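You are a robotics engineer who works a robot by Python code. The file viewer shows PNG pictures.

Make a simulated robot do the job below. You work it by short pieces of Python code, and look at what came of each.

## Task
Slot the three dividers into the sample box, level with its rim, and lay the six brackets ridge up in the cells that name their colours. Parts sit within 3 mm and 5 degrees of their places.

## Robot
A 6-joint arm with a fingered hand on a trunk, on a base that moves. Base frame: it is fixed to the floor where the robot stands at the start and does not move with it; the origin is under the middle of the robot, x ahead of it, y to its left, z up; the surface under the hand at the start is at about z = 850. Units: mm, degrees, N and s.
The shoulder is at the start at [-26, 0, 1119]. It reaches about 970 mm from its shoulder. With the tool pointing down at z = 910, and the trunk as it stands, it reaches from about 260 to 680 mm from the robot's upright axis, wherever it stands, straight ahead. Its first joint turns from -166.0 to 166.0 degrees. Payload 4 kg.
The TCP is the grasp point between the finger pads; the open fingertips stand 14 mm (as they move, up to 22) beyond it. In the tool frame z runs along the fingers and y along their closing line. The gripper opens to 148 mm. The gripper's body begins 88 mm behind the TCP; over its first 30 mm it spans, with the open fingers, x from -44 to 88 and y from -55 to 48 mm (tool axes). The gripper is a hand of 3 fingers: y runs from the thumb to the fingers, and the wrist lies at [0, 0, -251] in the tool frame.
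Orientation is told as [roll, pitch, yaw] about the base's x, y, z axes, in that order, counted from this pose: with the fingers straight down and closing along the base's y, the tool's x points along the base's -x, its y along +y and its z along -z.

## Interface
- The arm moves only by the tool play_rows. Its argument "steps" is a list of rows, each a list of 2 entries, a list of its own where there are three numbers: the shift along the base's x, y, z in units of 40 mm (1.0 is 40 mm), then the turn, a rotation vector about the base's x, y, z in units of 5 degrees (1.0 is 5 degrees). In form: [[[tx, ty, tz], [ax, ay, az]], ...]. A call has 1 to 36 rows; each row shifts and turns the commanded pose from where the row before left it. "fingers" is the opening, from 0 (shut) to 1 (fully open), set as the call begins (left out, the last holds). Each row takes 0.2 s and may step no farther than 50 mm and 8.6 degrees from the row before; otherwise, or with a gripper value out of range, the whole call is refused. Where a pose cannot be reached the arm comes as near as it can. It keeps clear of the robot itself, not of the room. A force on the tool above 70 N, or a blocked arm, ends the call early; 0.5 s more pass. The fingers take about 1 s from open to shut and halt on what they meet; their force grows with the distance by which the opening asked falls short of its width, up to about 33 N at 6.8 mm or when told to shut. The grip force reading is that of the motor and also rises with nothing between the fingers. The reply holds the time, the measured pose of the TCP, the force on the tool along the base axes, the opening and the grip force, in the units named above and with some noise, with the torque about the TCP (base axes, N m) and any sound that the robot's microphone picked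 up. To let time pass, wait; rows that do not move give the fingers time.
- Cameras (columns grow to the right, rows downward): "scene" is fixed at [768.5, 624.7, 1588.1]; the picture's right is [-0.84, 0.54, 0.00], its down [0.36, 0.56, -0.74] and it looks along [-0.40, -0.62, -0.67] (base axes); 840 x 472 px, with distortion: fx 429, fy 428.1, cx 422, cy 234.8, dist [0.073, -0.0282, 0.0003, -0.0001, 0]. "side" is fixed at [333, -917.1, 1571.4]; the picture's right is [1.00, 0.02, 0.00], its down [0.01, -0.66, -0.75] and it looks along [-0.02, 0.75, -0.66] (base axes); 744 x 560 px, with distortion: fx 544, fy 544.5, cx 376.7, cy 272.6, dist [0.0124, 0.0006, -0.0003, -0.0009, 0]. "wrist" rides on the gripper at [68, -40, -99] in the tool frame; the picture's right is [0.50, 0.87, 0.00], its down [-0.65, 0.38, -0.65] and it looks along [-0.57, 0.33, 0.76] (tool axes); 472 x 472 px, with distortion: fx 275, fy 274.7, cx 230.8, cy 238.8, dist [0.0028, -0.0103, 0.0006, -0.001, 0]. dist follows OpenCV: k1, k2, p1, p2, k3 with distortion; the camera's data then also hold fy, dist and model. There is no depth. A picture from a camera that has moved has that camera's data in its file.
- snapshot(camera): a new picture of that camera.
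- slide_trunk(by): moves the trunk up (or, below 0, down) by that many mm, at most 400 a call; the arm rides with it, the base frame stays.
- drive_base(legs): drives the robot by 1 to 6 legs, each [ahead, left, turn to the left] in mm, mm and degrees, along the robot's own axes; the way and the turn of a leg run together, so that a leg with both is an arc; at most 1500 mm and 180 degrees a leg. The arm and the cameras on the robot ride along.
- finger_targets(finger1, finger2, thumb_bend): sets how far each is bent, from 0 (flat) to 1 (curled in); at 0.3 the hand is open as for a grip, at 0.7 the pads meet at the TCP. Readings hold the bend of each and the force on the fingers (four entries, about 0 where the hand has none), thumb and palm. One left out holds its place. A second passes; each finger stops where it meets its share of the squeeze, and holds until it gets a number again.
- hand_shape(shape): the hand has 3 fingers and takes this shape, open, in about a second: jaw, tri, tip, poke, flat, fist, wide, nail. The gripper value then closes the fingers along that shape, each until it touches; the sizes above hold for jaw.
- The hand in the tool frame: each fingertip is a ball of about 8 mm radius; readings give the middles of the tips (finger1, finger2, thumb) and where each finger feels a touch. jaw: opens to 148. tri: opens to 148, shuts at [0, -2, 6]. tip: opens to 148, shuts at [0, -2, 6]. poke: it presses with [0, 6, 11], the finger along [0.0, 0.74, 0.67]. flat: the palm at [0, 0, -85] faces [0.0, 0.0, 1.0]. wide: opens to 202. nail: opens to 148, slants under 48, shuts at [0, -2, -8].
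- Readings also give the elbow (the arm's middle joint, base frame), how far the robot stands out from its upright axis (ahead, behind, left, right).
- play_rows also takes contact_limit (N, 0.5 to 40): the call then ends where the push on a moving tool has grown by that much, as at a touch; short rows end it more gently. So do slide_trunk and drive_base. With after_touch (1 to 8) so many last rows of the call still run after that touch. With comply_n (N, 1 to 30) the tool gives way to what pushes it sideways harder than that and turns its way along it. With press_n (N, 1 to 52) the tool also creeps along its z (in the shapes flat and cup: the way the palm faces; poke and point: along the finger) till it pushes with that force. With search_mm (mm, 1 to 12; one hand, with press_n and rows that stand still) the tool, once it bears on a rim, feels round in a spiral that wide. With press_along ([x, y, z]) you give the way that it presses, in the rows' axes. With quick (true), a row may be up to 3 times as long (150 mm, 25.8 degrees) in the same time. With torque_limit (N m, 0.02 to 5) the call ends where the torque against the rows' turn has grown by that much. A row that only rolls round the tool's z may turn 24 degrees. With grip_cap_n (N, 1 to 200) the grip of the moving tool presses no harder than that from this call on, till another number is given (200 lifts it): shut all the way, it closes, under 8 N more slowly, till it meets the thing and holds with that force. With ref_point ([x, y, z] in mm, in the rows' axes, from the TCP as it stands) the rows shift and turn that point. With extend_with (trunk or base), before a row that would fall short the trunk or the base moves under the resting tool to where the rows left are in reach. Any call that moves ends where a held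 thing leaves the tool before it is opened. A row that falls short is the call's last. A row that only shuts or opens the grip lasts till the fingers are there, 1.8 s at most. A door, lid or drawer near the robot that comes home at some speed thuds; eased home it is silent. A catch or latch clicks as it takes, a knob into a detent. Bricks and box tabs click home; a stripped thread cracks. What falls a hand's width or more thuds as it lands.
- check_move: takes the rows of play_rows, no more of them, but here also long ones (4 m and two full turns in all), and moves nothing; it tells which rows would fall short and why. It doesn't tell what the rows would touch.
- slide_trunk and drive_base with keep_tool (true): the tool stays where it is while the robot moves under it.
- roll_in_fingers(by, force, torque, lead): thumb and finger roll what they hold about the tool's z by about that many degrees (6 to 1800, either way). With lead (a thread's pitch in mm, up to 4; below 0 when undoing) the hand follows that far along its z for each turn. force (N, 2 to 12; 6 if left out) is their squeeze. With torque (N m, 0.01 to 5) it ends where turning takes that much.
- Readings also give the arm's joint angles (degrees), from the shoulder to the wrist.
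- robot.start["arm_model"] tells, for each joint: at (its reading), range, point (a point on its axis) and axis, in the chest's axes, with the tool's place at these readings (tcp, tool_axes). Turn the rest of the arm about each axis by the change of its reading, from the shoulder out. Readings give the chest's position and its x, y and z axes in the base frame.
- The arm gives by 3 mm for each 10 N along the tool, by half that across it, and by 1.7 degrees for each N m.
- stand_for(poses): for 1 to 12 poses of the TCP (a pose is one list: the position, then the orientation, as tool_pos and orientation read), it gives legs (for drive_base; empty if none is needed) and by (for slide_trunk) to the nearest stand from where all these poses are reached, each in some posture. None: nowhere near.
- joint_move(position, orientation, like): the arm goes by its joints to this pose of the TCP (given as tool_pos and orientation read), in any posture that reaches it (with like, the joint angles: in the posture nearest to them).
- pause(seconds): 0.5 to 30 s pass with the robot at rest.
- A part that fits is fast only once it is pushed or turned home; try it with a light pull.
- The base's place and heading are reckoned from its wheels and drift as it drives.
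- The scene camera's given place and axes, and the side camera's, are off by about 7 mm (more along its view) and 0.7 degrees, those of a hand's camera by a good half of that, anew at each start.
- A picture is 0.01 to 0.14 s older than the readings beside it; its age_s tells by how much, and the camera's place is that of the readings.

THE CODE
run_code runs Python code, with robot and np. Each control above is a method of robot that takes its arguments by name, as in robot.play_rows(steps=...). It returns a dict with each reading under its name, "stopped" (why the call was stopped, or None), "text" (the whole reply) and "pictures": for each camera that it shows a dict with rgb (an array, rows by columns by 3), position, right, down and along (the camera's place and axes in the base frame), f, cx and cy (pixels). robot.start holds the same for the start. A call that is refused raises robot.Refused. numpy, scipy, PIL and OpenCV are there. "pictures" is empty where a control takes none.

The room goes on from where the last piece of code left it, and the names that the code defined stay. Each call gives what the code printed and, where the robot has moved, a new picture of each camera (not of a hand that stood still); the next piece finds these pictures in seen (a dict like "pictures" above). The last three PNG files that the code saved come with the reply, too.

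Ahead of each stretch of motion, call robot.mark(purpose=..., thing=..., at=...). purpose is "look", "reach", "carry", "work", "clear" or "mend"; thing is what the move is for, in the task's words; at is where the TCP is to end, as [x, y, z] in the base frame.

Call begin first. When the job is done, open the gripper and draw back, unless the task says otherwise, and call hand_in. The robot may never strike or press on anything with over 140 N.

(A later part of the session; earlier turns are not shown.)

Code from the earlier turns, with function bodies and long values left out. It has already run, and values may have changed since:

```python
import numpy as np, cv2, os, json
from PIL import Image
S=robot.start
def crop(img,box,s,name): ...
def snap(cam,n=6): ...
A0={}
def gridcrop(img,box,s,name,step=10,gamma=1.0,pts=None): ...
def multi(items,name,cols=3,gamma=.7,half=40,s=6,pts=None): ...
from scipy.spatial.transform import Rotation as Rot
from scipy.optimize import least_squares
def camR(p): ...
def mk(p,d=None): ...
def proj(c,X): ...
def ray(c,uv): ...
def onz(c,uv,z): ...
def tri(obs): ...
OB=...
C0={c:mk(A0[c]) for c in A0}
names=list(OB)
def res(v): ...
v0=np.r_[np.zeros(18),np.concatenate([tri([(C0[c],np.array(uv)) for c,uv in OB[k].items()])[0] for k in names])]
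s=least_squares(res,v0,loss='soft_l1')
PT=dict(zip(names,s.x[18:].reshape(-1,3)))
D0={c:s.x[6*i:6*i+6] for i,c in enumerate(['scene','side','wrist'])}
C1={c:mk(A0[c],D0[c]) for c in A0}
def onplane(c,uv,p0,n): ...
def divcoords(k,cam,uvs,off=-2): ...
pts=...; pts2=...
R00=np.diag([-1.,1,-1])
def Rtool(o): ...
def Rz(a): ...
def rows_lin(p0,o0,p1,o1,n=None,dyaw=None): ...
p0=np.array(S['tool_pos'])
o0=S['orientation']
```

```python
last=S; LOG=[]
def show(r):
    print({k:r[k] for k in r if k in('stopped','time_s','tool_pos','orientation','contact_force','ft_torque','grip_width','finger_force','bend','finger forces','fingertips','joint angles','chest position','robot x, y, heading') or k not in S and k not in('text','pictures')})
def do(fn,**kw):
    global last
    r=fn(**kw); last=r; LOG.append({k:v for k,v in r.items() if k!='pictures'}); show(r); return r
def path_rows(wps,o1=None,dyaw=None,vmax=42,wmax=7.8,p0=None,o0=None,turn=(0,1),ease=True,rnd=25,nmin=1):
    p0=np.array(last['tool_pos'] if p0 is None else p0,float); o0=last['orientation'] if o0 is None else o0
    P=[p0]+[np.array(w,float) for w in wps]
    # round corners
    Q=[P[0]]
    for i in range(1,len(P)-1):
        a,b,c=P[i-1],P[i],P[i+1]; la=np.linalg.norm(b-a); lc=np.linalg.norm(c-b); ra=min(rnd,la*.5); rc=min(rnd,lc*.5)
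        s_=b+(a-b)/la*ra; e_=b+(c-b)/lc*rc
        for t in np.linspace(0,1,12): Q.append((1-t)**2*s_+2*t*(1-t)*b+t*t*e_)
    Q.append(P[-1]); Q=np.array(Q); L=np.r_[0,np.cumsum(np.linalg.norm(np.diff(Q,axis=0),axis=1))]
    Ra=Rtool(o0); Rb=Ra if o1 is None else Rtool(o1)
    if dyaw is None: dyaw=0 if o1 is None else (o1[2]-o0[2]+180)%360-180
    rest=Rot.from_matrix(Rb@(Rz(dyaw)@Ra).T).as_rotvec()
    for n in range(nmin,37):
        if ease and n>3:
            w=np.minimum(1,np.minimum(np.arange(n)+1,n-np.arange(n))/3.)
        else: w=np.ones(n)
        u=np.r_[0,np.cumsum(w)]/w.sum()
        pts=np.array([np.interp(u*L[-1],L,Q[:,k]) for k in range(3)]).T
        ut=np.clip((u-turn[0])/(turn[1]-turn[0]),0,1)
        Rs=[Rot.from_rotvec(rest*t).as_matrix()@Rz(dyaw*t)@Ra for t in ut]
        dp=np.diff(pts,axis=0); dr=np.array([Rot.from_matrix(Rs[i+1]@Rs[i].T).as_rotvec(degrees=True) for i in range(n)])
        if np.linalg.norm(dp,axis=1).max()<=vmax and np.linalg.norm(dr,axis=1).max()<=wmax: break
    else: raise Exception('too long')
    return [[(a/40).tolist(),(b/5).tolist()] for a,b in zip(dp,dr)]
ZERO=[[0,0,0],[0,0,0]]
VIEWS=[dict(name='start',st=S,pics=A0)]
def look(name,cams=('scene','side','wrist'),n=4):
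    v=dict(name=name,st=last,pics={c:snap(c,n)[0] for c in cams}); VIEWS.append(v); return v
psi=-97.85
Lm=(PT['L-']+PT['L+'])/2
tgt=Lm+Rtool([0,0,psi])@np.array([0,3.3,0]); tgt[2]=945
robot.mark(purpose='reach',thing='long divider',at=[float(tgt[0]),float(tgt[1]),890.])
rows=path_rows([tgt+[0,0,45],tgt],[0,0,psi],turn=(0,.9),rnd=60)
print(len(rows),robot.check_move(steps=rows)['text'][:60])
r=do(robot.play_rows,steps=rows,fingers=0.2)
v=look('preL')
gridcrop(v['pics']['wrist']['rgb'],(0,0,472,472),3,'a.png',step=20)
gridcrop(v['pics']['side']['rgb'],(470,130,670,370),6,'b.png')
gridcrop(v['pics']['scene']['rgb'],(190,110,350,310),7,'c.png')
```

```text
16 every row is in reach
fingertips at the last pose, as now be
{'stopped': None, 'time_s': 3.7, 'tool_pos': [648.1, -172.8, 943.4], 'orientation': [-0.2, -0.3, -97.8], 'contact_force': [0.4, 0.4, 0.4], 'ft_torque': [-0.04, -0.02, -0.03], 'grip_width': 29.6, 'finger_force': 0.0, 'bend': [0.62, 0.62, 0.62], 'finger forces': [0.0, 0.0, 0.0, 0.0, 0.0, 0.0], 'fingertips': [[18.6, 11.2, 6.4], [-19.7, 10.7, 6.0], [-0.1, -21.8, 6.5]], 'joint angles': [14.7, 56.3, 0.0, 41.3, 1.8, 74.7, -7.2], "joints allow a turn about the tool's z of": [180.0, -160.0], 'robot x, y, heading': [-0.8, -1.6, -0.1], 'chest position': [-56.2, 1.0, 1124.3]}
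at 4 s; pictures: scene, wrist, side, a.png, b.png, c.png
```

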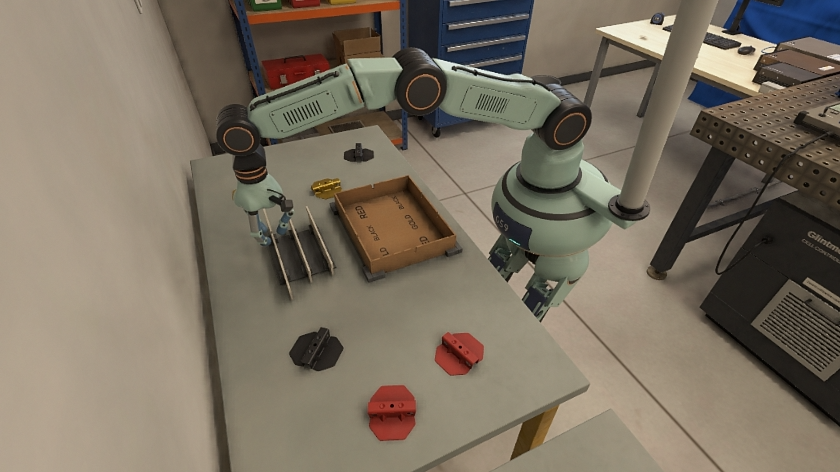

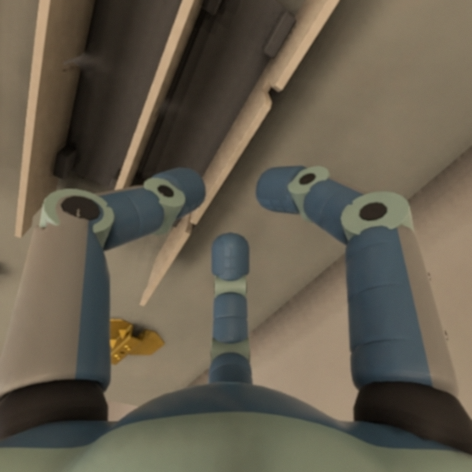

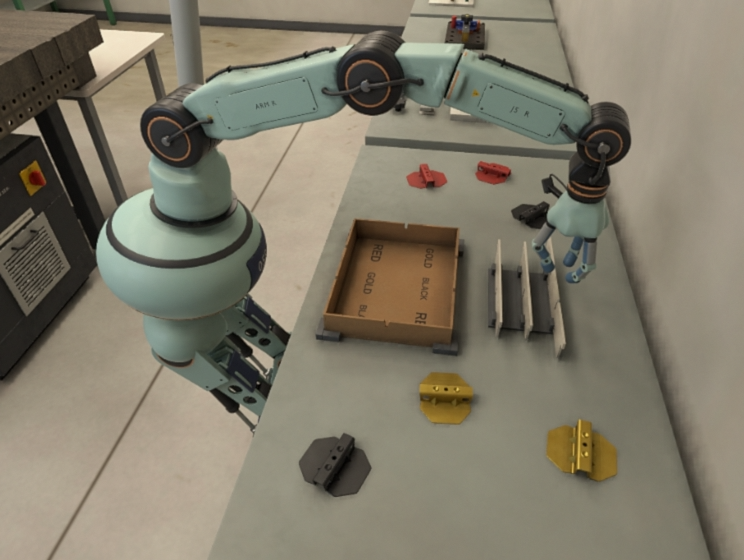

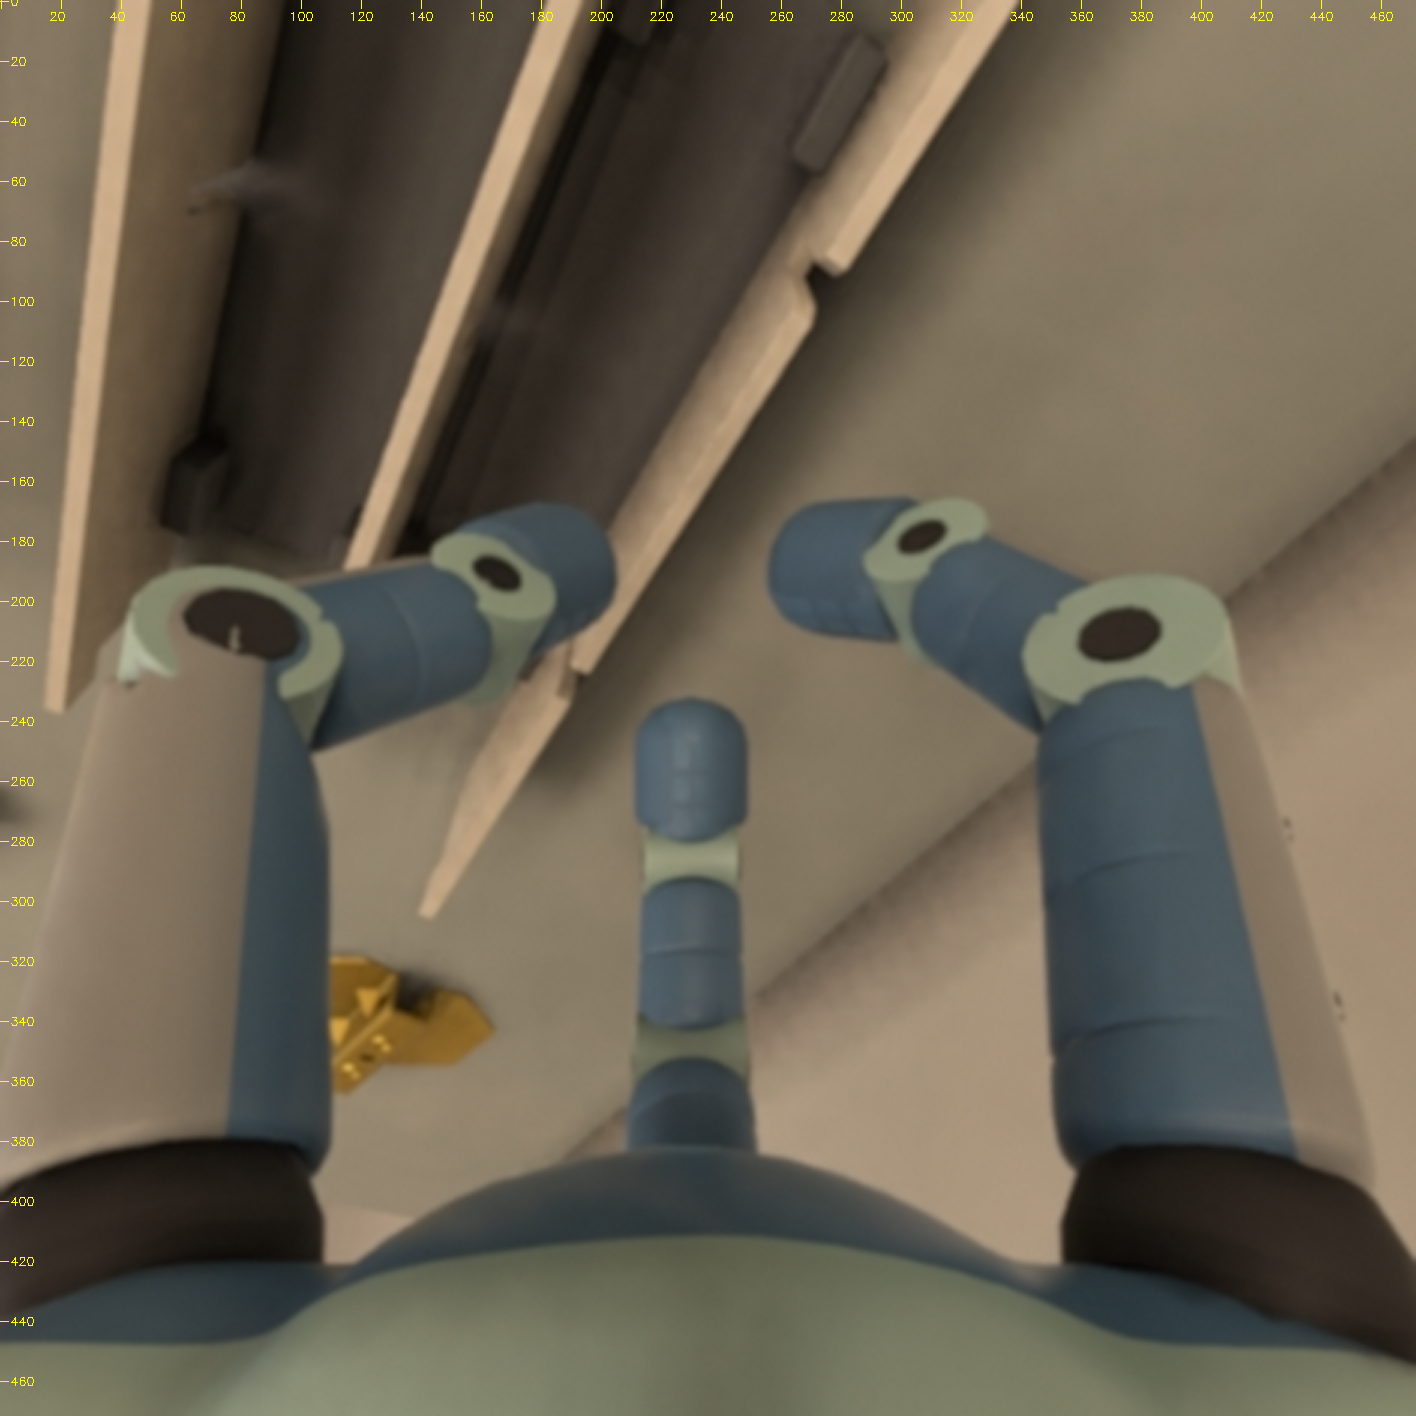

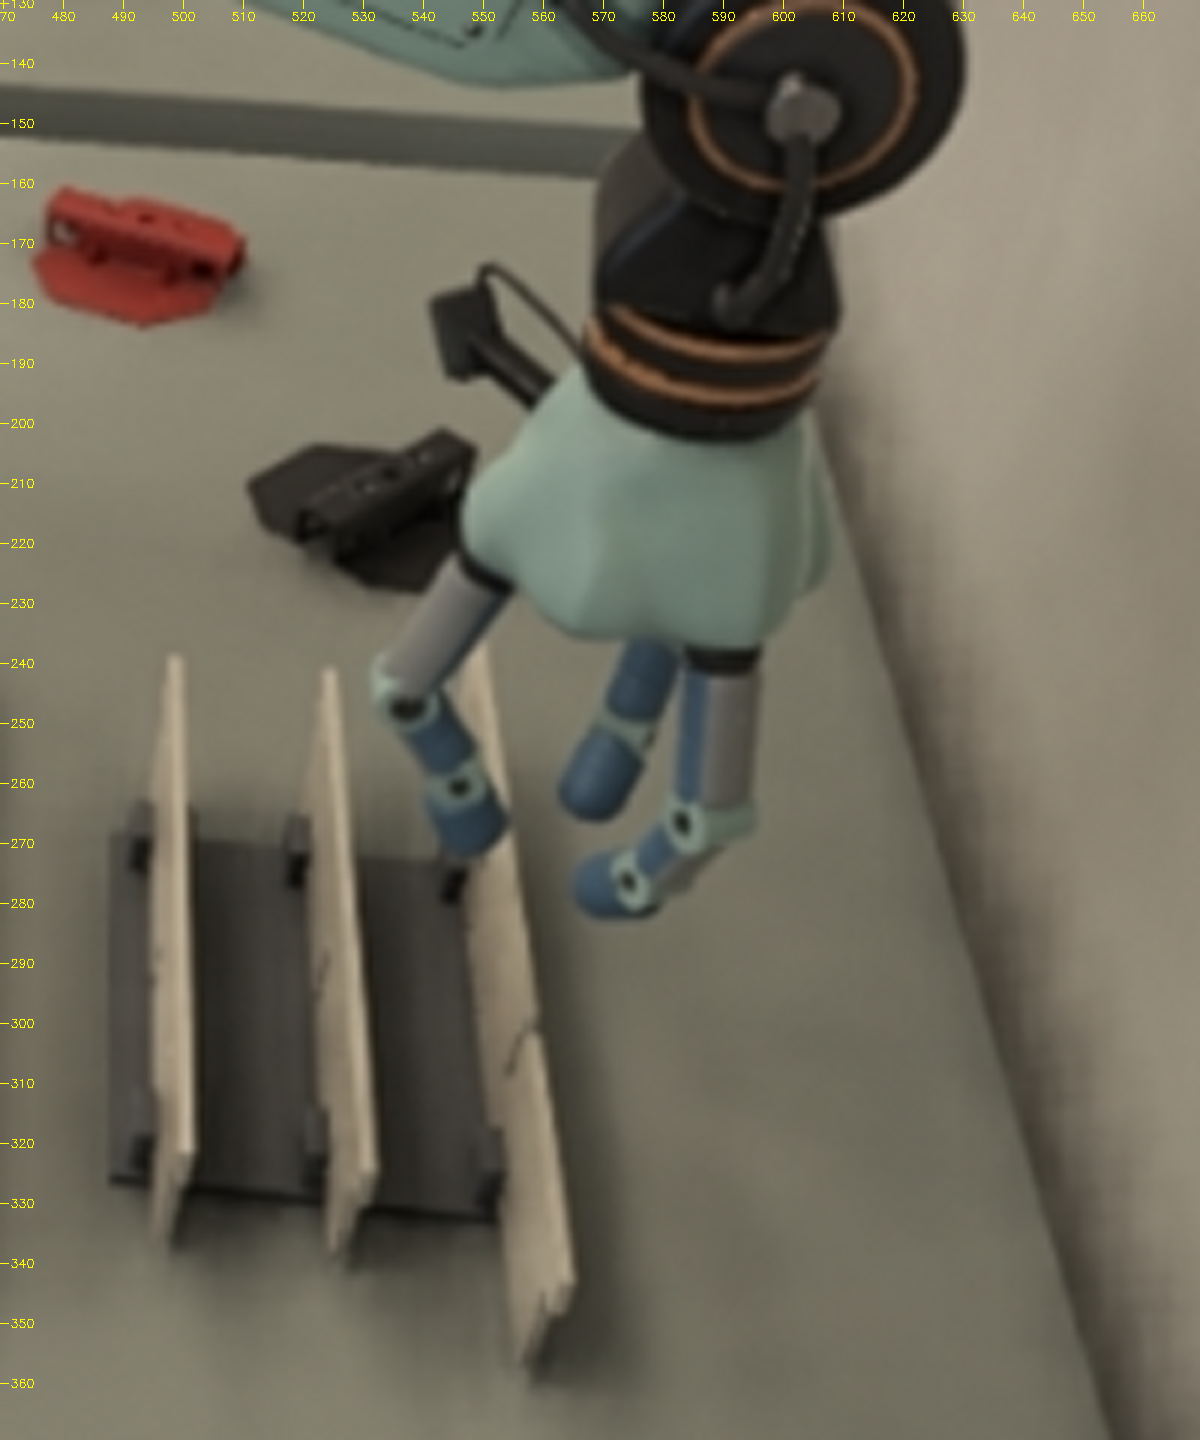

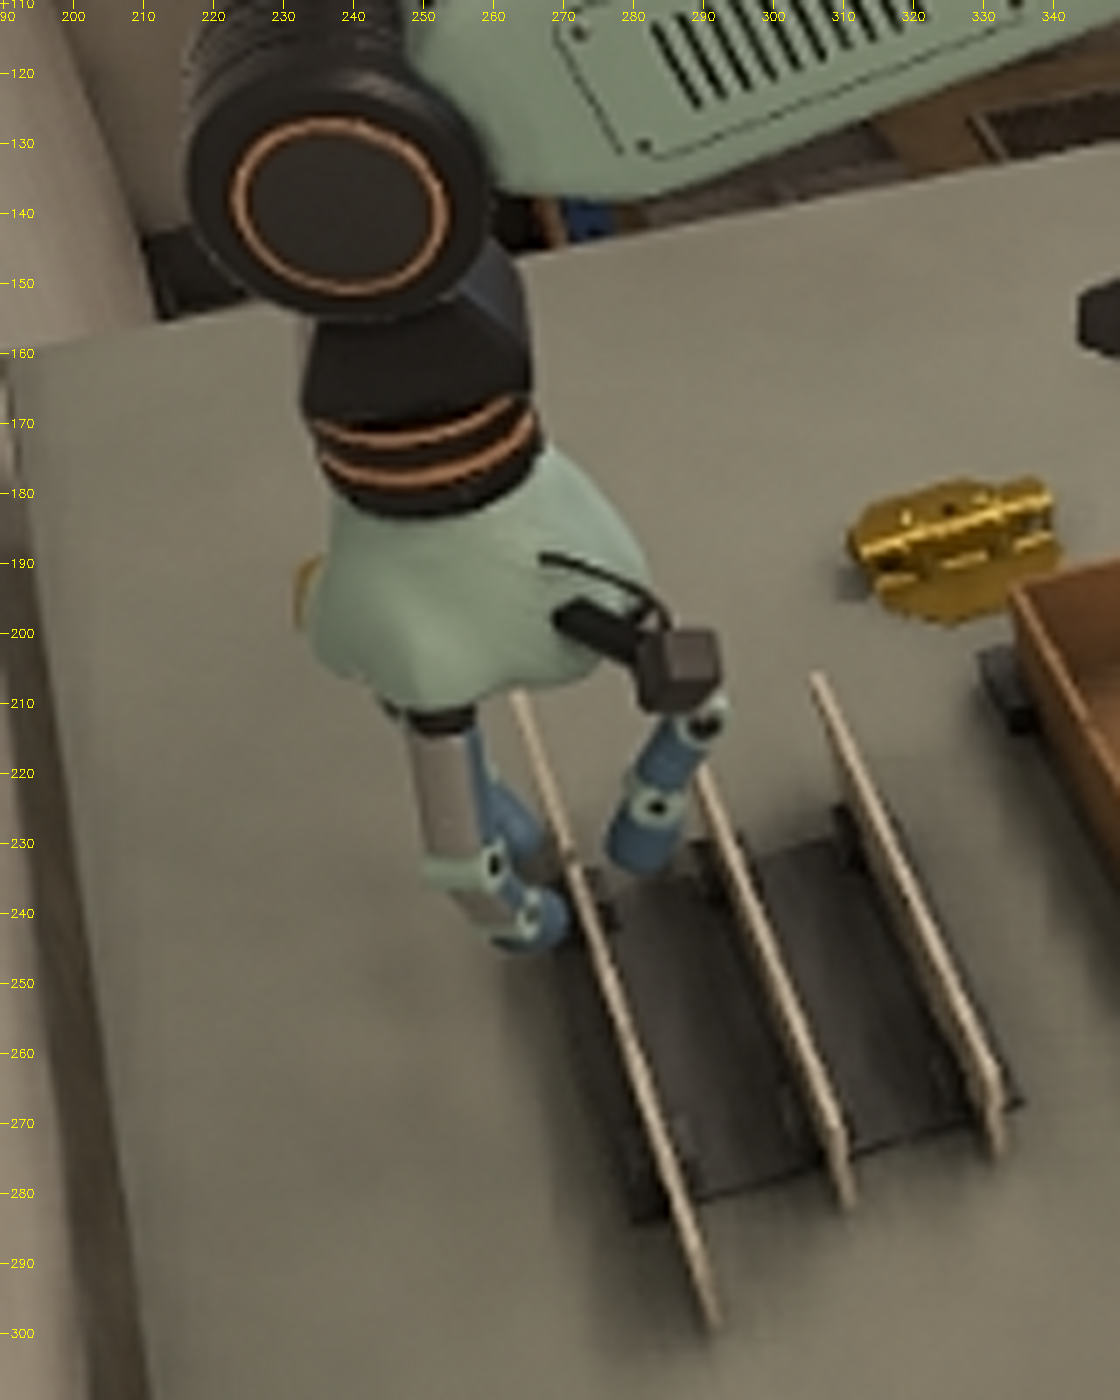

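```python
def toolT(st): return Rtool(st['orientation']),np.array(st['tool_pos'],float)
for v in VIEWS:
    R,p=toolT(v['st']); w=v['pics']['wrist']
    print(R.T@(w['position']-p), (camR(w)@R).round(4).tolist())
v=VIEWS[-1]; R,p=toolT(v['st'])
cw=mk(v['pics']['wrist'],D0['wrist'])
for k,uv in [('L-',(142.2,304.8)),('N-',(17.8,236.8)),('G2',(121.8,352.2))]:
    print(k,proj(cw,PT[k]).round(1),uv,(onz(cw,uv,PT[k][2])-PT[k]).round(1))
a=onz(cw,(272.8,95.8),896.7);b=onz(cw,(189.8,228.8),896.7);print(a,b,(a+b)/2,Lm,np.linalg.norm(a-b))
# knuckle dots
def sd_(X,Y): return np.array([470+X/6-.5,130+Y/6-.5])
def sc_(X,Y): return np.array([190+X/7-.5,110+Y/7-.5])
def wr_(X,Y): return np.array([X/3-.5,Y/3-.5])
for nm,o in [('th mid',[(C1['scene'],sc_(706,724)),(cw,wr_(240,622))]),('th dist',[(C1['scene'],sc_(657,807)),(cw,wr_(496,573))])]:
    X,e=tri(o); print(nm,(R.T@(X-p)).round(1),e)
for nm,c,uv,n,off in [('th mid',C1['side'],sd_(407,708),[1,0,0],-8.5),('th dist',C1['side'],sd_(459,787),[1,0,0],-8),('th mid',cw,wr_(240,622),[1,0,0],8.5),('th dist',cw,wr_(496,573),[1,0,0],8),('f1 mid',cw,wr_(1120,633),[.5,-.866,0],8.5),('f1 dist',cw,wr_(922,537),[.5,-.866,0],8),('f1 mid',C1['scene'],sc_(494,864),[.5,-.866,0],8.5),('f1 dist',C1['scene'],sc_(532,915),[.5,-.866,0],8),('f2 mid',C1['side'],sd_(682,823),[-.5,-.866,0],8.5),('f2 dist',C1['side'],sd_(629,882),[-.5,-.866,0],8)]:
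    n=R@np.array(n,float); X=onplane(c,uv,p+n*off,n); q=R.T@(X-p-n*off); print(nm,q.round(1),np.hypot(q[0],q[1]).round(1))
```

```text
[  69.6         -39.325407   -100.06878816] [[0.5003, 0.8658, 0.0016], [-0.6548, 0.3796, -0.6535], [-0.5664, 0.3259, 0.7569]]
[ 66.73004713 -39.93923979 -99.11194648] [[0.5004, 0.8658, -0.0011], [-0.6549, 0.3776, -0.6546], [-0.5663, 0.3282, 0.756]]
L- [148.  306.4] (142.2, 304.8) [-5.2  0.4  0. ]
N- [ 25.3 238.9] (17.8, 236.8) [-4.8  0.2  0. ]
G2 [126.9 352.6] (121.8, 352.2) [-6.4 -1.6  0. ]
[ 649.05102079 -125.57090335  896.7       ] [ 635.73995856 -220.53795699  896.7       ] [ 642.39548968 -173.05443017  896.7       ] [ 647.30649008 -172.07407951  896.66651659] 95.89538912577589
th mid [ 17.7 -51.3 -45.3] [[0.5, -0.5], [7.6, -0.8]]
th dist [  4.2 -32.2  -5.3] [[1.1, -0.0], [4.7, 3.9]]
th mid [  0.  -50.2 -34.9] 50.2
th dist [ -0.  -29.9  -7.5] 29.9
th mid [  0.  -54.8 -36.4] 54.8
th dist [  0.  -34.8 -10.1] 34.8
f1 mid [ 43.4  25.1 -34.8] 50.2
f1 dist [32.2 18.6 -3. ] 37.2
f1 mid [ 49.3  28.4 -40.6] 56.9
f1 dist [38.8 22.4 -8.5] 44.8
f2 mid [-48.   27.7 -37.6] 55.4
f2 dist [-37.8  21.8  -6.1] 43.6
at 4 s; pictures: none, as the robot has not moved
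```

```python
for i in range(3):
    w=robot.snapshot(camera='wrist')['pictures']['wrist']; print(w['position'],w['along'],w['right'])
print(last['pictures']['wrist']['position'], seen['wrist']['position'], last['text'])
AM=S['arm_model']
def fk(st):
    q=np.array(st['joint angles'])-AM['at']; Rr=np.eye(3); t=np.zeros(3); pts=[]
    for qi,pt,ax in zip(q,AM['point'],AM['axis']):
        pt=np.array(pt);ax=np.array(ax); pts.append(Rr@pt+t)
        if np.linalg.norm(ax)==0: continue
        Ri=Rot.from_rotvec(np.radians(qi)*ax/np.linalg.norm(ax)).as_matrix()
        t=t+Rr@(pt-Ri@pt); Rr=Rr@Ri
    Rc=np.array(st['chest axes']).T; pc=np.array(st['chest position'])
    return Rc@(Rr@AM['tcp']+t)+pc, Rc@Rr@np.array(AM['tool_axes']).T, [Rc@x+pc for x in pts]
for v in VIEWS:
    p,R,pts=fk(v['st']); w=v['pics']['wrist']
    print(p.round(1),v['st']['tool_pos'],(w['position']-Rtool(v['st']['orientation'])@[68,-40,-99]).round(1),Rot.from_matrix(R@R00.T).as_euler('xyz',degrees=True).round(2),v['st']['orientation'])
```

```text
[ 618.  -100.8 1042.3] [ 0.2452 -0.6092 -0.7542] [ 0.9257  0.3782 -0.0045]
[ 618.  -100.8 1042.3] [ 0.2452 -0.6092 -0.7542] [ 0.9257  0.3782 -0.0045]
[ 618.  -100.8 1042.3] [ 0.2452 -0.6092 -0.7542] [ 0.9257  0.3782 -0.0045]
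Traceback (most recent call last):
  File "code10", line 4, in <module>
    print(last['pictures']['wrist']['position'], seen['wrist']['position'], last['text'])
          ~~~~~~~~~~~~~~~~^^^^^^^^^
KeyError: 'wrist'
at 4 s; pictures: none, as the robot has not moved
```

```python
print(last['pictures'].keys(), seen['wrist']['position'], last['text'])
AM=S['arm_model']
def fk(st):
    q=np.array(st['joint angles'])-AM['at']; Rr=np.eye(3); t=np.zeros(3); pts=[]
    for qi,pt,ax in zip(q,AM['point'],AM['axis']):
        pt=np.array(pt);ax=np.array(ax); pts.append(Rr@pt+t)
        if np.linalg.norm(ax)==0: continue
        Ri=Rot.from_rotvec(np.radians(qi)*ax/np.linalg.norm(ax)).as_matrix()
        t=t+Rr@(pt-Ri@pt); Rr=Rr@Ri
    Rc=np.array(st['chest axes']).T; pc=np.array(st['chest position'])
    return Rc@(Rr@AM['tcp']+t)+pc, Rc@Rr@np.array(AM['tool_axes']).T, [Rc@x+pc for x in pts]
for v in VIEWS:
    p,R,pts=fk(v['st']); w=v['pics']['wrist']
    print(p.round(1),v['st']['tool_pos'],(w['position']-Rtool(v['st']['orientation'])@[68,-40,-99]).round(1),Rot.from_matrix(R@R00.T).as_euler('xyz',degrees=True).round(2),v['st']['orientation'])
```

```text
dict_keys([]) [ 618.  -100.8 1042.3] time_s: 3.7
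tool_pos: [648.1, -172.8, 943.4]
orientation: [-0.2, -0.3, -97.8]
contact_force: [0.4, 0.4, 0.4]
ft_torque: [-0.04, -0.02, -0.03]
grip_width: 29.6
finger_force: 0.0
shape: jaw
bend: [0.62, 0.62, 0.62]
finger forces: [0.0, 0.0, 0.0, 0.0, 0.0, 0.0]
fingertips: [[18.6, 11.2, 6.4], [-19.7, 10.7, 6.0], [-0.1, -21.8, 6.5]]
joint angles: [14.7, 56.3, 0.0, 41.3, 1.8, 74.7, -7.2]
elbow: [316.8, -85.2, 1249.0]
joints allow a turn about the tool's z of: [180.0, -160.0]
trunk travel left (down, up): [-269.0, 47.0]
robot x, y, heading: [-0.8, -1.6, -0.1]
stands out: [698.0, 282.0, 356.0, 260.0]
chest position: [-56.2, 1.0, 1124.3]
chest axes: [[0.9904, 0.0, -0.138], [0.0, 1.0, 0.0], [0.138, 0.0, 0.9904]]
[ 208.4 -362.5 1102.7] [209.9, -363.5, 1102.4] [ 208.3 -362.8 1103.5] [ 0.03  0.02 -0.05] [0.1, 0.0, 0.0]
[ 648.1 -172.7  945.2] [648.1, -172.8, 943.4] [ 648.  -174.1  943.5] [-1.000e-02 -2.700e-01 -9.784e+01] [-0.2, -0.3, -97.8]
at 4 s; pictures: none, as the robot has not moved
```

```python
from scipy.ndimage import map_coordinates, gaussian_filter
import copy
# ---------- parameters
PAR={};SIG={};PRI={}
def addp(k,v,s): PAR[k]=np.atleast_1d(np.array(v,float)); SIG[k]=np.broadcast_to(np.array(s,float),PAR[k].shape).copy(); PRI[k]=PAR[k].copy()
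for c in('scene','side'): addp('cam_'+c,np.zeros(6),[4,4,7,.4,.4,.4]); PAR['cam_'+c]=D0[c].copy()
addp('cam_wrist',np.zeros(6),[2.3,2.3,3,.25,.25,.25]); PAR['cam_wrist']=D0['wrist'].copy()
addp('bd',[110,142.7,3.2,47.5,3.0,15,2.5,2.5],[3,3,1,2,1,3,1.5,1.5]) # hx,hy,wall,notch y,notch half w,depth,chamfer w,chamfer h
addp('dd',[149.5,139,115.7,105.8,15,48.5,4,3,2.5,2.5],[3,3,3,3,2,2,1,1,1.5,1.5]) # La,Lb,Sa,Sb,tab h,H,t,slot half w,cw,ch
addp('kd',[41,48,21,26,9,20],[2,2,2,2,1.5,3]) # half len, half span, tip half len, chamfer start, ridge half w, ridge h
addp('box',[357.6,-132,894.7,0,0,-7.85],[20,20,20,.02,.02,5])
for k in 'LMN':
    m=(PT[k+'-']+PT[k+'+'])/2; addp(k,[*m,0,0,-7.83],[20,20,20,.03,2,5])
def frame(q): return Rz(q[5])@Rot.from_euler('xy',q[3:5],degrees=True).as_matrix(),q[:3]
def poly(P,closed=False):
    P=list(P); return [(P[i],P[(i+1)%len(P)]) for i in range(len(P)-(0 if closed else 1))]
def geo(kind,PA):
    E=[];B=[]
    if kind=='box':
        hx,hy,t,ny,w,d,cw,ch=PA['bd']
        def notch(c): return [(c-w-cw,0),(c-w,-ch),(c-w,-d),(c+w,-d),(c+w,-ch),(c+w+cw,0)]
        for s in(-1,1):
            for o in(0,t):
                E+=poly([(a,s*(hy-o),z) for a,z in [(-hx+o,0)]+notch(0)+[(hx-o,0)]])
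                E+=poly([(s*(hx-o),a,z) for a,z in [(-hy+o,0)]+notch(-ny)+notch(ny)+[(hy-o,0)]])
            E+=[((a,s*hy,z),(a,s*(hy-t),z)) for a,z in notch(0)]
            E+=[((s*hx,a,z),(s*(hx-t),a,z)) for a,z in notch(ny)+notch(-ny)]
            for s2 in(-1,1): E.append(((s*hx,s2*hy,0),(s*hx,s2*hy,-33)))
            ys=sorted([s*hy,s*(hy-t)]); xs=sorted([s*hx,s*(hx-t)])
            B+=[((-hx,ys[0],-52),(hx,ys[1],-d)),((-hx,ys[0],-d-1),(-w-.5,ys[1],0)),((w+.5,ys[0],-d-1),(hx,ys[1],0))]
            B+=[((xs[0],-hy,-52),(xs[1],hy,-d))]+[((xs[0],a,-d-1),(xs[1],b,0)) for a,b in[(-hy,-ny-w-.5),(-ny+w+.5,ny-w-.5),(ny+w+.5,hy)]]
    elif kind in 'LS':
        La,Lb,Sa,Sb,ht,H,t,w,cw,ch=PA['dd']; ny=PA['bd'][3]
        if kind=='L':
            a,b=La,Lb
            def sl(c): return [(c-w-cw,0),(c-w,-ch),(c-w,-H/2),(c+w,-H/2),(c+w,-ch),(c+w+cw,0)]
            O=[(-a,0)]+sl(-ny)+sl(ny)+[(a,0),(a,-ht),(b,-ht),(b,-H),(-b,-H),(-b,-ht),(-a,-ht)]
            B+=[((-t/2,-b,-H),(t/2,b,-H/2)),((-t/2,-a,-ht),(t/2,-b+1,0)),((-t/2,b-1,-ht),(t/2,a,0))]+[((-t/2,p_,-H/2-1),(t/2,q_,0)) for p_,q_ in[(-b,-ny-w),(-ny+w,ny-w),(ny+w,b)]]
        else:
            a,b=Sa,Sb
            O=[(-a,0),(a,0),(a,-ht),(b,-ht),(b,-H),(w+cw,-H),(w,-H+ch),(w,-H/2),(-w,-H/2),(-w,-H+ch),(-w-cw,-H),(-b,-H),(-b,-ht),(-a,-ht)]
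            B+=[((-t/2,-a,-ht),(t/2,a,0)),((-t/2,-b,-H/2),(t/2,b,-1)),((-t/2,-b,-H),(t/2,-w,-1)),((-t/2,w,-H),(t/2,b,-1))]
        for s in(-1,1): E+=poly([(s*t/2,u,z) for u,z in O],True)
        E+=[((-t/2,u,z),(t/2,u,z)) for u,z in O]
    elif kind=='K':   # origin: top of the plate, ridge along y
        hl,hs,tl,cs,rw,rh=PA['kd']
        for s in(-1,1):
            E+=poly([(s*(rw+4),-hl,0),(s*cs,-hl,0),(s*hs,-tl,0),(s*hs,tl,0),(s*cs,hl,0),(s*(rw+4),hl,0)])
            E+=[((s*rw,-hl,rh-.6),(s*rw,hl,rh-.6)),((-rw+1,s*hl,rh),(rw-1,s*hl,rh))]
        B+=[((-rw,-hl,-1),(rw,hl,rh-.6))]
    return np.array(E,float),np.array(B,float)
KIND={'box':'box','L':'L','M':'S','N':'S'}
for k in['K1','K2','G1','G2','R1','R2']: KIND[k]='K'
ends={'K1':('side',(348.6,435.2),(318,482.7)),'G1':('side',(419.5,387.3),(471.8,390.3)),'G2':('side',(584.5,420.5),(583.7,470)),'K2':('scene',(324.5,327.6),(304.6,362.7)),'R1':('scene',(367.7,406.5),(415,404.3)),'R2':('scene',(445,334),(475,360))}
for k,(c,a,b) in ends.items():
    d=onz(C1[c],a,864)-onz(C1[c],b,864); yaw=(np.degrees(np.arctan2(-d[0],d[1]))+90)%180-90
    addp(k,[PT[k][0],PT[k][1],844.3,0,0,yaw],[20,20,20,.03,.03,10]); print(k,yaw.round(1),np.linalg.norm(d).round(1))
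def vcam(v,c,PA=None):
    PA=PAR if PA is None else PA
    d=PA['cam_'+c].copy()
    if c=='wrist' and 'n_'+v['name'] in PA: d=d+PA['n_'+v['name']]
    return mk(v['pics'][c],d)
def vtool(v):
    w=v['pics']['wrist']; Rw=camR(w); Rct=camR(dict(right=[.5004,.8658,0],down=[-.6549,.3785,-.6541],along=[-.5664,.3272,.7564]))
    R=Rw.T@Rct; return R,w['position']-R@np.array([68.2,-39.6,-99.4])
def capsules(v):
    st=v['st']; R,p=vtool(v); caps=[]
    for tip,ang in zip(st['fingertips'],(30,150,-90)):
        e=np.array([np.cos(np.radians(ang)),np.sin(np.radians(ang)),0]); tip=np.array(tip); r=tip@e
        base=e*33+[0,0,-92]; kn=e*np.interp(r,[8,22,82],[47,53,72])+[0,0,np.interp(r,[8,22,82],[-34,-36,-46])]
        caps+=[(base,kn,14),(kn,tip,12.5)]
    caps+=[(np.array([0,0,-125.]),np.array([0,0,-124.]),48),(np.array([0,0,-140.]),np.array([0,0,-250.]),50)]
    caps=[(R@a+p,R@b+p,r) for a,b,r in caps]
    big=[(R@np.array([75,-43,-108.])+p,R@np.array([0,0,-130.])+p,22),(R@np.array([0,0,-115.])+p,R@np.array([0,0,-130.])+p,58)]
    pts=fk(st)[2]; big+=[(pts[5],pts[3],68),(pts[3],pts[1],68)]
    return caps,big
def occl_caps(C,X,caps):
    D=X-C; Ln=np.linalg.norm(D,axis=1); D=D/Ln[:,None]; o=np.zeros(len(X),bool)
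    for a,b,r in caps:
        for t in np.linspace(0,1,max(2,int(np.linalg.norm(b-a)/r*3)+1)):
            q=a+(b-a)*t-C; s=np.clip(D@q,0,Ln); o|=np.linalg.norm(D*s[:,None]-q,axis=1)<r
    return o
def occl_box(C,X,R,p,Bs,sh=.25):
    c=R.T@(C-p); x=(X-p)@R; D=x-c; D=np.where(abs(D)<1e-9,1e-9,D); o=np.zeros(len(X),bool)
    for lo,hi in Bs:
        t1=(lo+sh-c)/D;t2=(hi-sh-c)/D; tn=np.minimum(t1,t2).max(1); tf=np.maximum(t1,t2).min(1)
        o|=(tn<tf)&(tn<1)&(tf>0)
    return o
def samples(v,c,objs=None,step=2.5,endpx=1.8):
    cam=vcam(v,c); out=[]; h,w=v['pics'][c]['rgb'].shape[:2]
    G={k:(geo(KIND[k],PAR),frame(PAR[pk])) for k,pk in v['objs'].items()}
    caps,big=capsules(v); caps=caps+big if c!='wrist' else caps
    for k in (objs or G):
        (E,B),(R,p)=G[k]; ei=[];ts=[]
        for i,(a,b) in enumerate(E):
            A_,B_=R@a+p,R@b+p
            tt=np.linspace(0,1,60); X=A_+(B_-A_)*tt[:,None]; q=(X-cam['C'])@cam['R'].T
            ok=(q[:,2]>20)&(abs(q[:,0])<1.15*q[:,2])&(abs(q[:,1])<1.1*q[:,2])
            if ok.sum()<2: continue
            tt=tt[ok]; uv=proj(cam,X[ok]); Ls=np.r_[0,np.cumsum(np.linalg.norm(np.diff(uv,axis=0),axis=1))]
            if Ls[-1]<2*endpx: continue
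            n=int((Ls[-1]-2*endpx)/step)+1; ss=Ls[-1]/2+(np.arange(n)-(n-1)/2)*step
            ei+=[i]*n; ts+=list(np.interp(ss,Ls,tt))
        if not ei: continue
        ei=np.array(ei);ts=np.array(ts); X=(E[ei,0]+(E[ei,1]-E[ei,0])*ts[:,None])@R.T+p
        d=(E[ei,1]-E[ei,0])@R.T; d/=np.linalg.norm(d,axis=1)[:,None]
        uv=proj(cam,X); tg=proj(cam,X+d*.1)-uv; tg/=np.linalg.norm(tg,axis=1)[:,None]
        ok=(uv[:,0]>4)&(uv[:,0]<w-5)&(uv[:,1]>4)&(uv[:,1]<h-5)&~occl_caps(cam['C'],X,caps)
        for k2,((E2,B2),(R2,p2)) in G.items(): ok&=~occl_box(cam['C'],X,R2,p2,B2)
        if c=='wrist': ok&=uv[:,1]<378
        if ok.any(): out.append(dict(v=v,c=c,k=k,ei=ei[ok],t=ts[ok],uv=uv[ok],tg=tg[ok],X=X[ok]))
    return out
def measure(s,rng=2.0,thr=5):
    img=s['v']['pics'][s['c']]; img=img['f32'] if 'f32' in img else img['rgb'].astype(np.float32)
    n=np.c_[-s['tg'][:,1],s['tg'][:,0]]; ds=np.arange(-rng-1,rng+1.01,.25)
    prof=0
    for a in(-1,0,1):
        P=s['uv'][:,None]+n[:,None]*ds[None,:,None]+a*s['tg'][:,None]
        prof=prof+np.stack([map_coordinates(img[...,ch],[P[...,1],P[...,0]],order=3,mode='nearest',prefilter=False) for ch in range(3)],-1)/3
    g=np.linalg.norm(prof[:,4:]-prof[:,:-4],axis=-1); dd=ds[2:-2]
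    pk=(g[:,1:-1]>g[:,:-2])&(g[:,1:-1]>=g[:,2:])&(g[:,1:-1]>thr)
    sc=np.where(pk,g[:,1:-1]*np.exp(-.5*(dd[1:-1]/(rng*.5))**2),0); j=sc.argmax(1)+1; ok=sc.max(1)>0; i=np.arange(len(j))
    off=dd[j]+.25*.5*(g[i,j-1]-g[i,j+1])/np.minimum(g[i,j-1]-2*g[i,j]+g[i,j+1],-1e-6)
    # leave out edges that lie too close to another visible one
    o={k:(x[ok] if isinstance(x,np.ndarray) else x) for k,x in s.items()}
    o['n']=n[ok]; o['m']=(s['uv']+n*off[:,None])[ok]; o['g']=g[i,j][ok]; return o
def overlay(v,c,box,s,name,gamma=.8,objs=None,meas=None):
    x0,y0,x1,y1=box; im=gridcrop(v['pics'][c]['rgb'],box,s,name,gamma=gamma,step=10 if s>4 else 20)
    for sm in samples(v,c,objs,step=6/s,endpx=.2):
        for q in sm['uv']: cv2.circle(im,(int((q[0]-x0+.5)*s),int((q[1]-y0+.5)*s)),1,(0,255,255),-1)
    Image.fromarray(im).save(name); return im
ALLO={k:k for k in KIND}
for v in VIEWS: v['objs']=dict(ALLO); addp('n_'+v['name'],np.zeros(6),[.4,.4,.4,.04,.04,.04])
PTS=[]  # (view,cam,obj,local fn,uv)
def loc(k,PA):
    hx,hy=PA['bd'][:2]; La,_,Sa=PA['dd'][:3]; ny=PA['bd'][3]; t=PA['bd'][2]
    T={'c--':('box',(-hx,-hy,0)),'c+-':('box',(hx,-hy,0)),'c++':('box',(hx,hy,0)),'c-+':('box',(-hx,hy,0)),'n-y':('box',(0,-hy+t/2,0)),'n+y':('box',(0,hy-t/2,0)),'n+x-':('box',(hx-t/2,-ny,0)),'n+x+':('box',(hx-t/2,ny,0)),'n-x-':('box',(-hx+t/2,-ny,0)),'n-x+':('box',(-hx+t/2,ny,0)),
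    'L-':('L',(0,-La,0)),'L+':('L',(0,La,0)),'M-':('M',(0,-Sa,0)),'M+':('M',(0,Sa,0)),'N-':('N',(0,-Sa,0)),'N+':('N',(0,Sa,0)),'Ls+':('L',(0,ny,0)),'Ls-':('L',(0,-ny,0))}
    return T[k] if k in T else (k,(0,0,PA['kd'][5]))
for k,o in OB.items():
    for c,uv in o.items(): PTS.append((VIEWS[0],c,k,np.array(uv)))
for k,uv in [('L-',(142.2,304.8)),('N-',(17.8,236.8)),('G2',(121.8,352.2)),('Ls+',(272.8,95.8)),('Ls-',(189.8,228.8))]: PTS.append((VIEWS[1],'wrist',k,np.array(uv)))
EXTRA=[]
def solve(free,MS,pts=(),sg=.6,verbose=True):
    idx=np.cumsum([0]+[len(PAR[k]) for k in free])
    def unpack(x):
        PA=dict(PAR)
        for i,k in enumerate(free): PA[k]=x[idx[i]:idx[i+1]]
        return PA
    def f(x):
        PA=unpack(x); r=[]; gc={};cc={};fc={}
        def cam_(v,c):
            key=(v['name'] if c=='wrist' else '',c)
            if key not in cc: cc[key]=vcam(v,c,PA)
            return cc[key]
        def fr_(pk):
            if pk not in fc: fc[pk]=frame(PA[pk])
            return fc[pk]
        for s in MS:
            kd=KIND[s['k']]
            if kd not in gc: gc[kd]=geo(kd,PA)[0]
            E=gc[kd]; R,p=fr_(s['v']['objs'][s['k']])
            X=(E[s['ei'],0]+(E[s['ei'],1]-E[s['ei'],0])*s['t'][:,None])@R.T+p
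            e=((proj(cam_(s['v'],s['c']),X)-s['m'])*s['n']).sum(1); s['e']=e
            e=np.sign(e)*.4*np.sqrt(np.log1p((e/.4)**2))
            r.append(e/sg*s['w'])
        for v,c,k,uv in pts:
            ob,l=loc(k,PA); R,p=fr_(v['objs'][ob]); r.append((proj(cam_(v,c),R@np.array(l)+p)-uv)/.7)
        for k in free: r.append((PA[k]-PRI[k])/SIG[k])
        for fn in EXTRA: r.append(np.atleast_1d(fn(PA)))
        return np.concatenate(r)
    x0=np.concatenate([PAR[k] for k in free]); sol=least_squares(f,x0,x_scale='jac',max_nfev=12); f(sol.x)
    PAR.update({k:x.copy() for k,x in unpack(sol.x).items()})
    sd=np.sqrt(np.diag(np.linalg.inv(sol.jac.T@sol.jac)))
    if verbose:
        for i,k in enumerate(free): print(k,PAR[k].round(2).tolist(),'+-',sd[idx[i]:idx[i+1]].round(2).tolist())
EXTRA.append(lambda PA:[(PA[k][2]-PA['K1'][2])/.05 for k in['K2','G1','G2','R1','R2']]+[(PA[k][2]-PA['L'][2])/.1 for k in 'MN'])
solve(list(PAR),[],PTS)
overlay(VIEWS[1],'wrist',(0,0,400,400),3.5,'a.png'); overlay(VIEWS[0],'side',(290,190,630,510),4.4,'b.png');overlay(VIEWS[0],'wrist',(30,0,410,380),3.7,'c.png');
```

```text
K1 -27.0 82.4
G1 87.0 82.0
G2 -15.9 82.7
K2 -49.4 82.5
R1 59.8 82.1
R2 10.3 79.7
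cam_scene [3.29, -0.34, 0.19, -0.23, -0.62, 0.31] +- [3.09, 2.98, 4.46, 0.16, 0.16, 0.21]
cam_side [-2.97, 1.01, 7.08, -0.03, -0.14, -0.16] +- [2.67, 2.6, 3.0, 0.14, 0.16, 0.17]
cam_wrist [1.76, 0.13, -1.08, -0.22, -0.1, 0.06] +- [1.28, 1.7, 1.96, 0.12, 0.16, 0.16]
bd [109.84, 142.75, 2.82, 47.6, 3.0, 15.0, 2.5, 2.5] +- [0.49, 0.69, 0.72, 0.41, 1.0, 3.0, 1.5, 1.5]
dd [148.82, 139.0, 115.48, 105.8, 15.0, 48.5, 4.0, 3.0, 2.5, 2.5] +- [0.84, 3.0, 0.67, 3.0, 2.0, 2.0, 1.0, 1.0, 1.5, 1.5]
kd [41.0, 48.0, 21.0, 26.0, 9.0, 20.14] +- [2.0, 2.0, 2.0, 2.0, 1.5, 2.83]
box [355.24, -130.89, 895.73, 0.0, 0.0, -7.96] +- [1.25, 1.35, 2.35, 0.02, 0.02, 0.19]
L [644.28, -171.04, 897.57, -0.0, -0.0, -7.88] +- [1.02, 1.14, 2.33, 0.03, 2.0, 0.21]
M [594.27, -164.22, 897.58, -0.0, 0.0, -7.81] +- [1.21, 1.35, 2.33, 0.03, 2.0, 0.34]
N [544.29, -157.29, 897.56, 0.0, 0.0, -7.8] +- [1.13, 1.25, 2.33, 0.03, 2.0, 0.31]
K1 [262.19, -508.13, 845.34, -0.0, -0.0, -27.02] +- [1.31, 1.14, 3.55, 0.03, 0.03, 10.0]
G1 [428.59, -388.52, 845.34, -0.0, 0.0, 87.0] +- [1.2, 1.07, 3.55, 0.03, 0.03, 10.0]
G2 [619.67, -481.86, 845.34, -0.0, -0.0, -15.86] +- [0.99, 1.33, 3.55, 0.03, 0.03, 10.0]
K2 [668.37, 110.17, 845.34, 0.0, -0.0, -49.43] +- [1.89, 2.38, 3.55, 0.03, 0.03, 10.0]
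R1 [604.46, 297.38, 845.34, -0.0, -0.0, 59.82] +- [2.22, 2.73, 3.55, 0.03, 0.03, 10.0]
R2 [433.61, 267.33, 845.34, -0.0, -0.0, 10.28] +- [2.3, 2.77, 3.55, 0.03, 0.03, 10.0]
n_start [-0.03, -0.08, 0.04, -0.01, 0.0, -0.0] +- [0.4, 0.39, 0.39, 0.04, 0.04, 0.04]
n_preL [0.08, 0.08, -0.06, 0.0, -0.0, 0.01] +- [0.4, 0.39, 0.39, 0.04, 0.04, 0.04]
at 4 s; pictures: a.png, b.png, c.png
```

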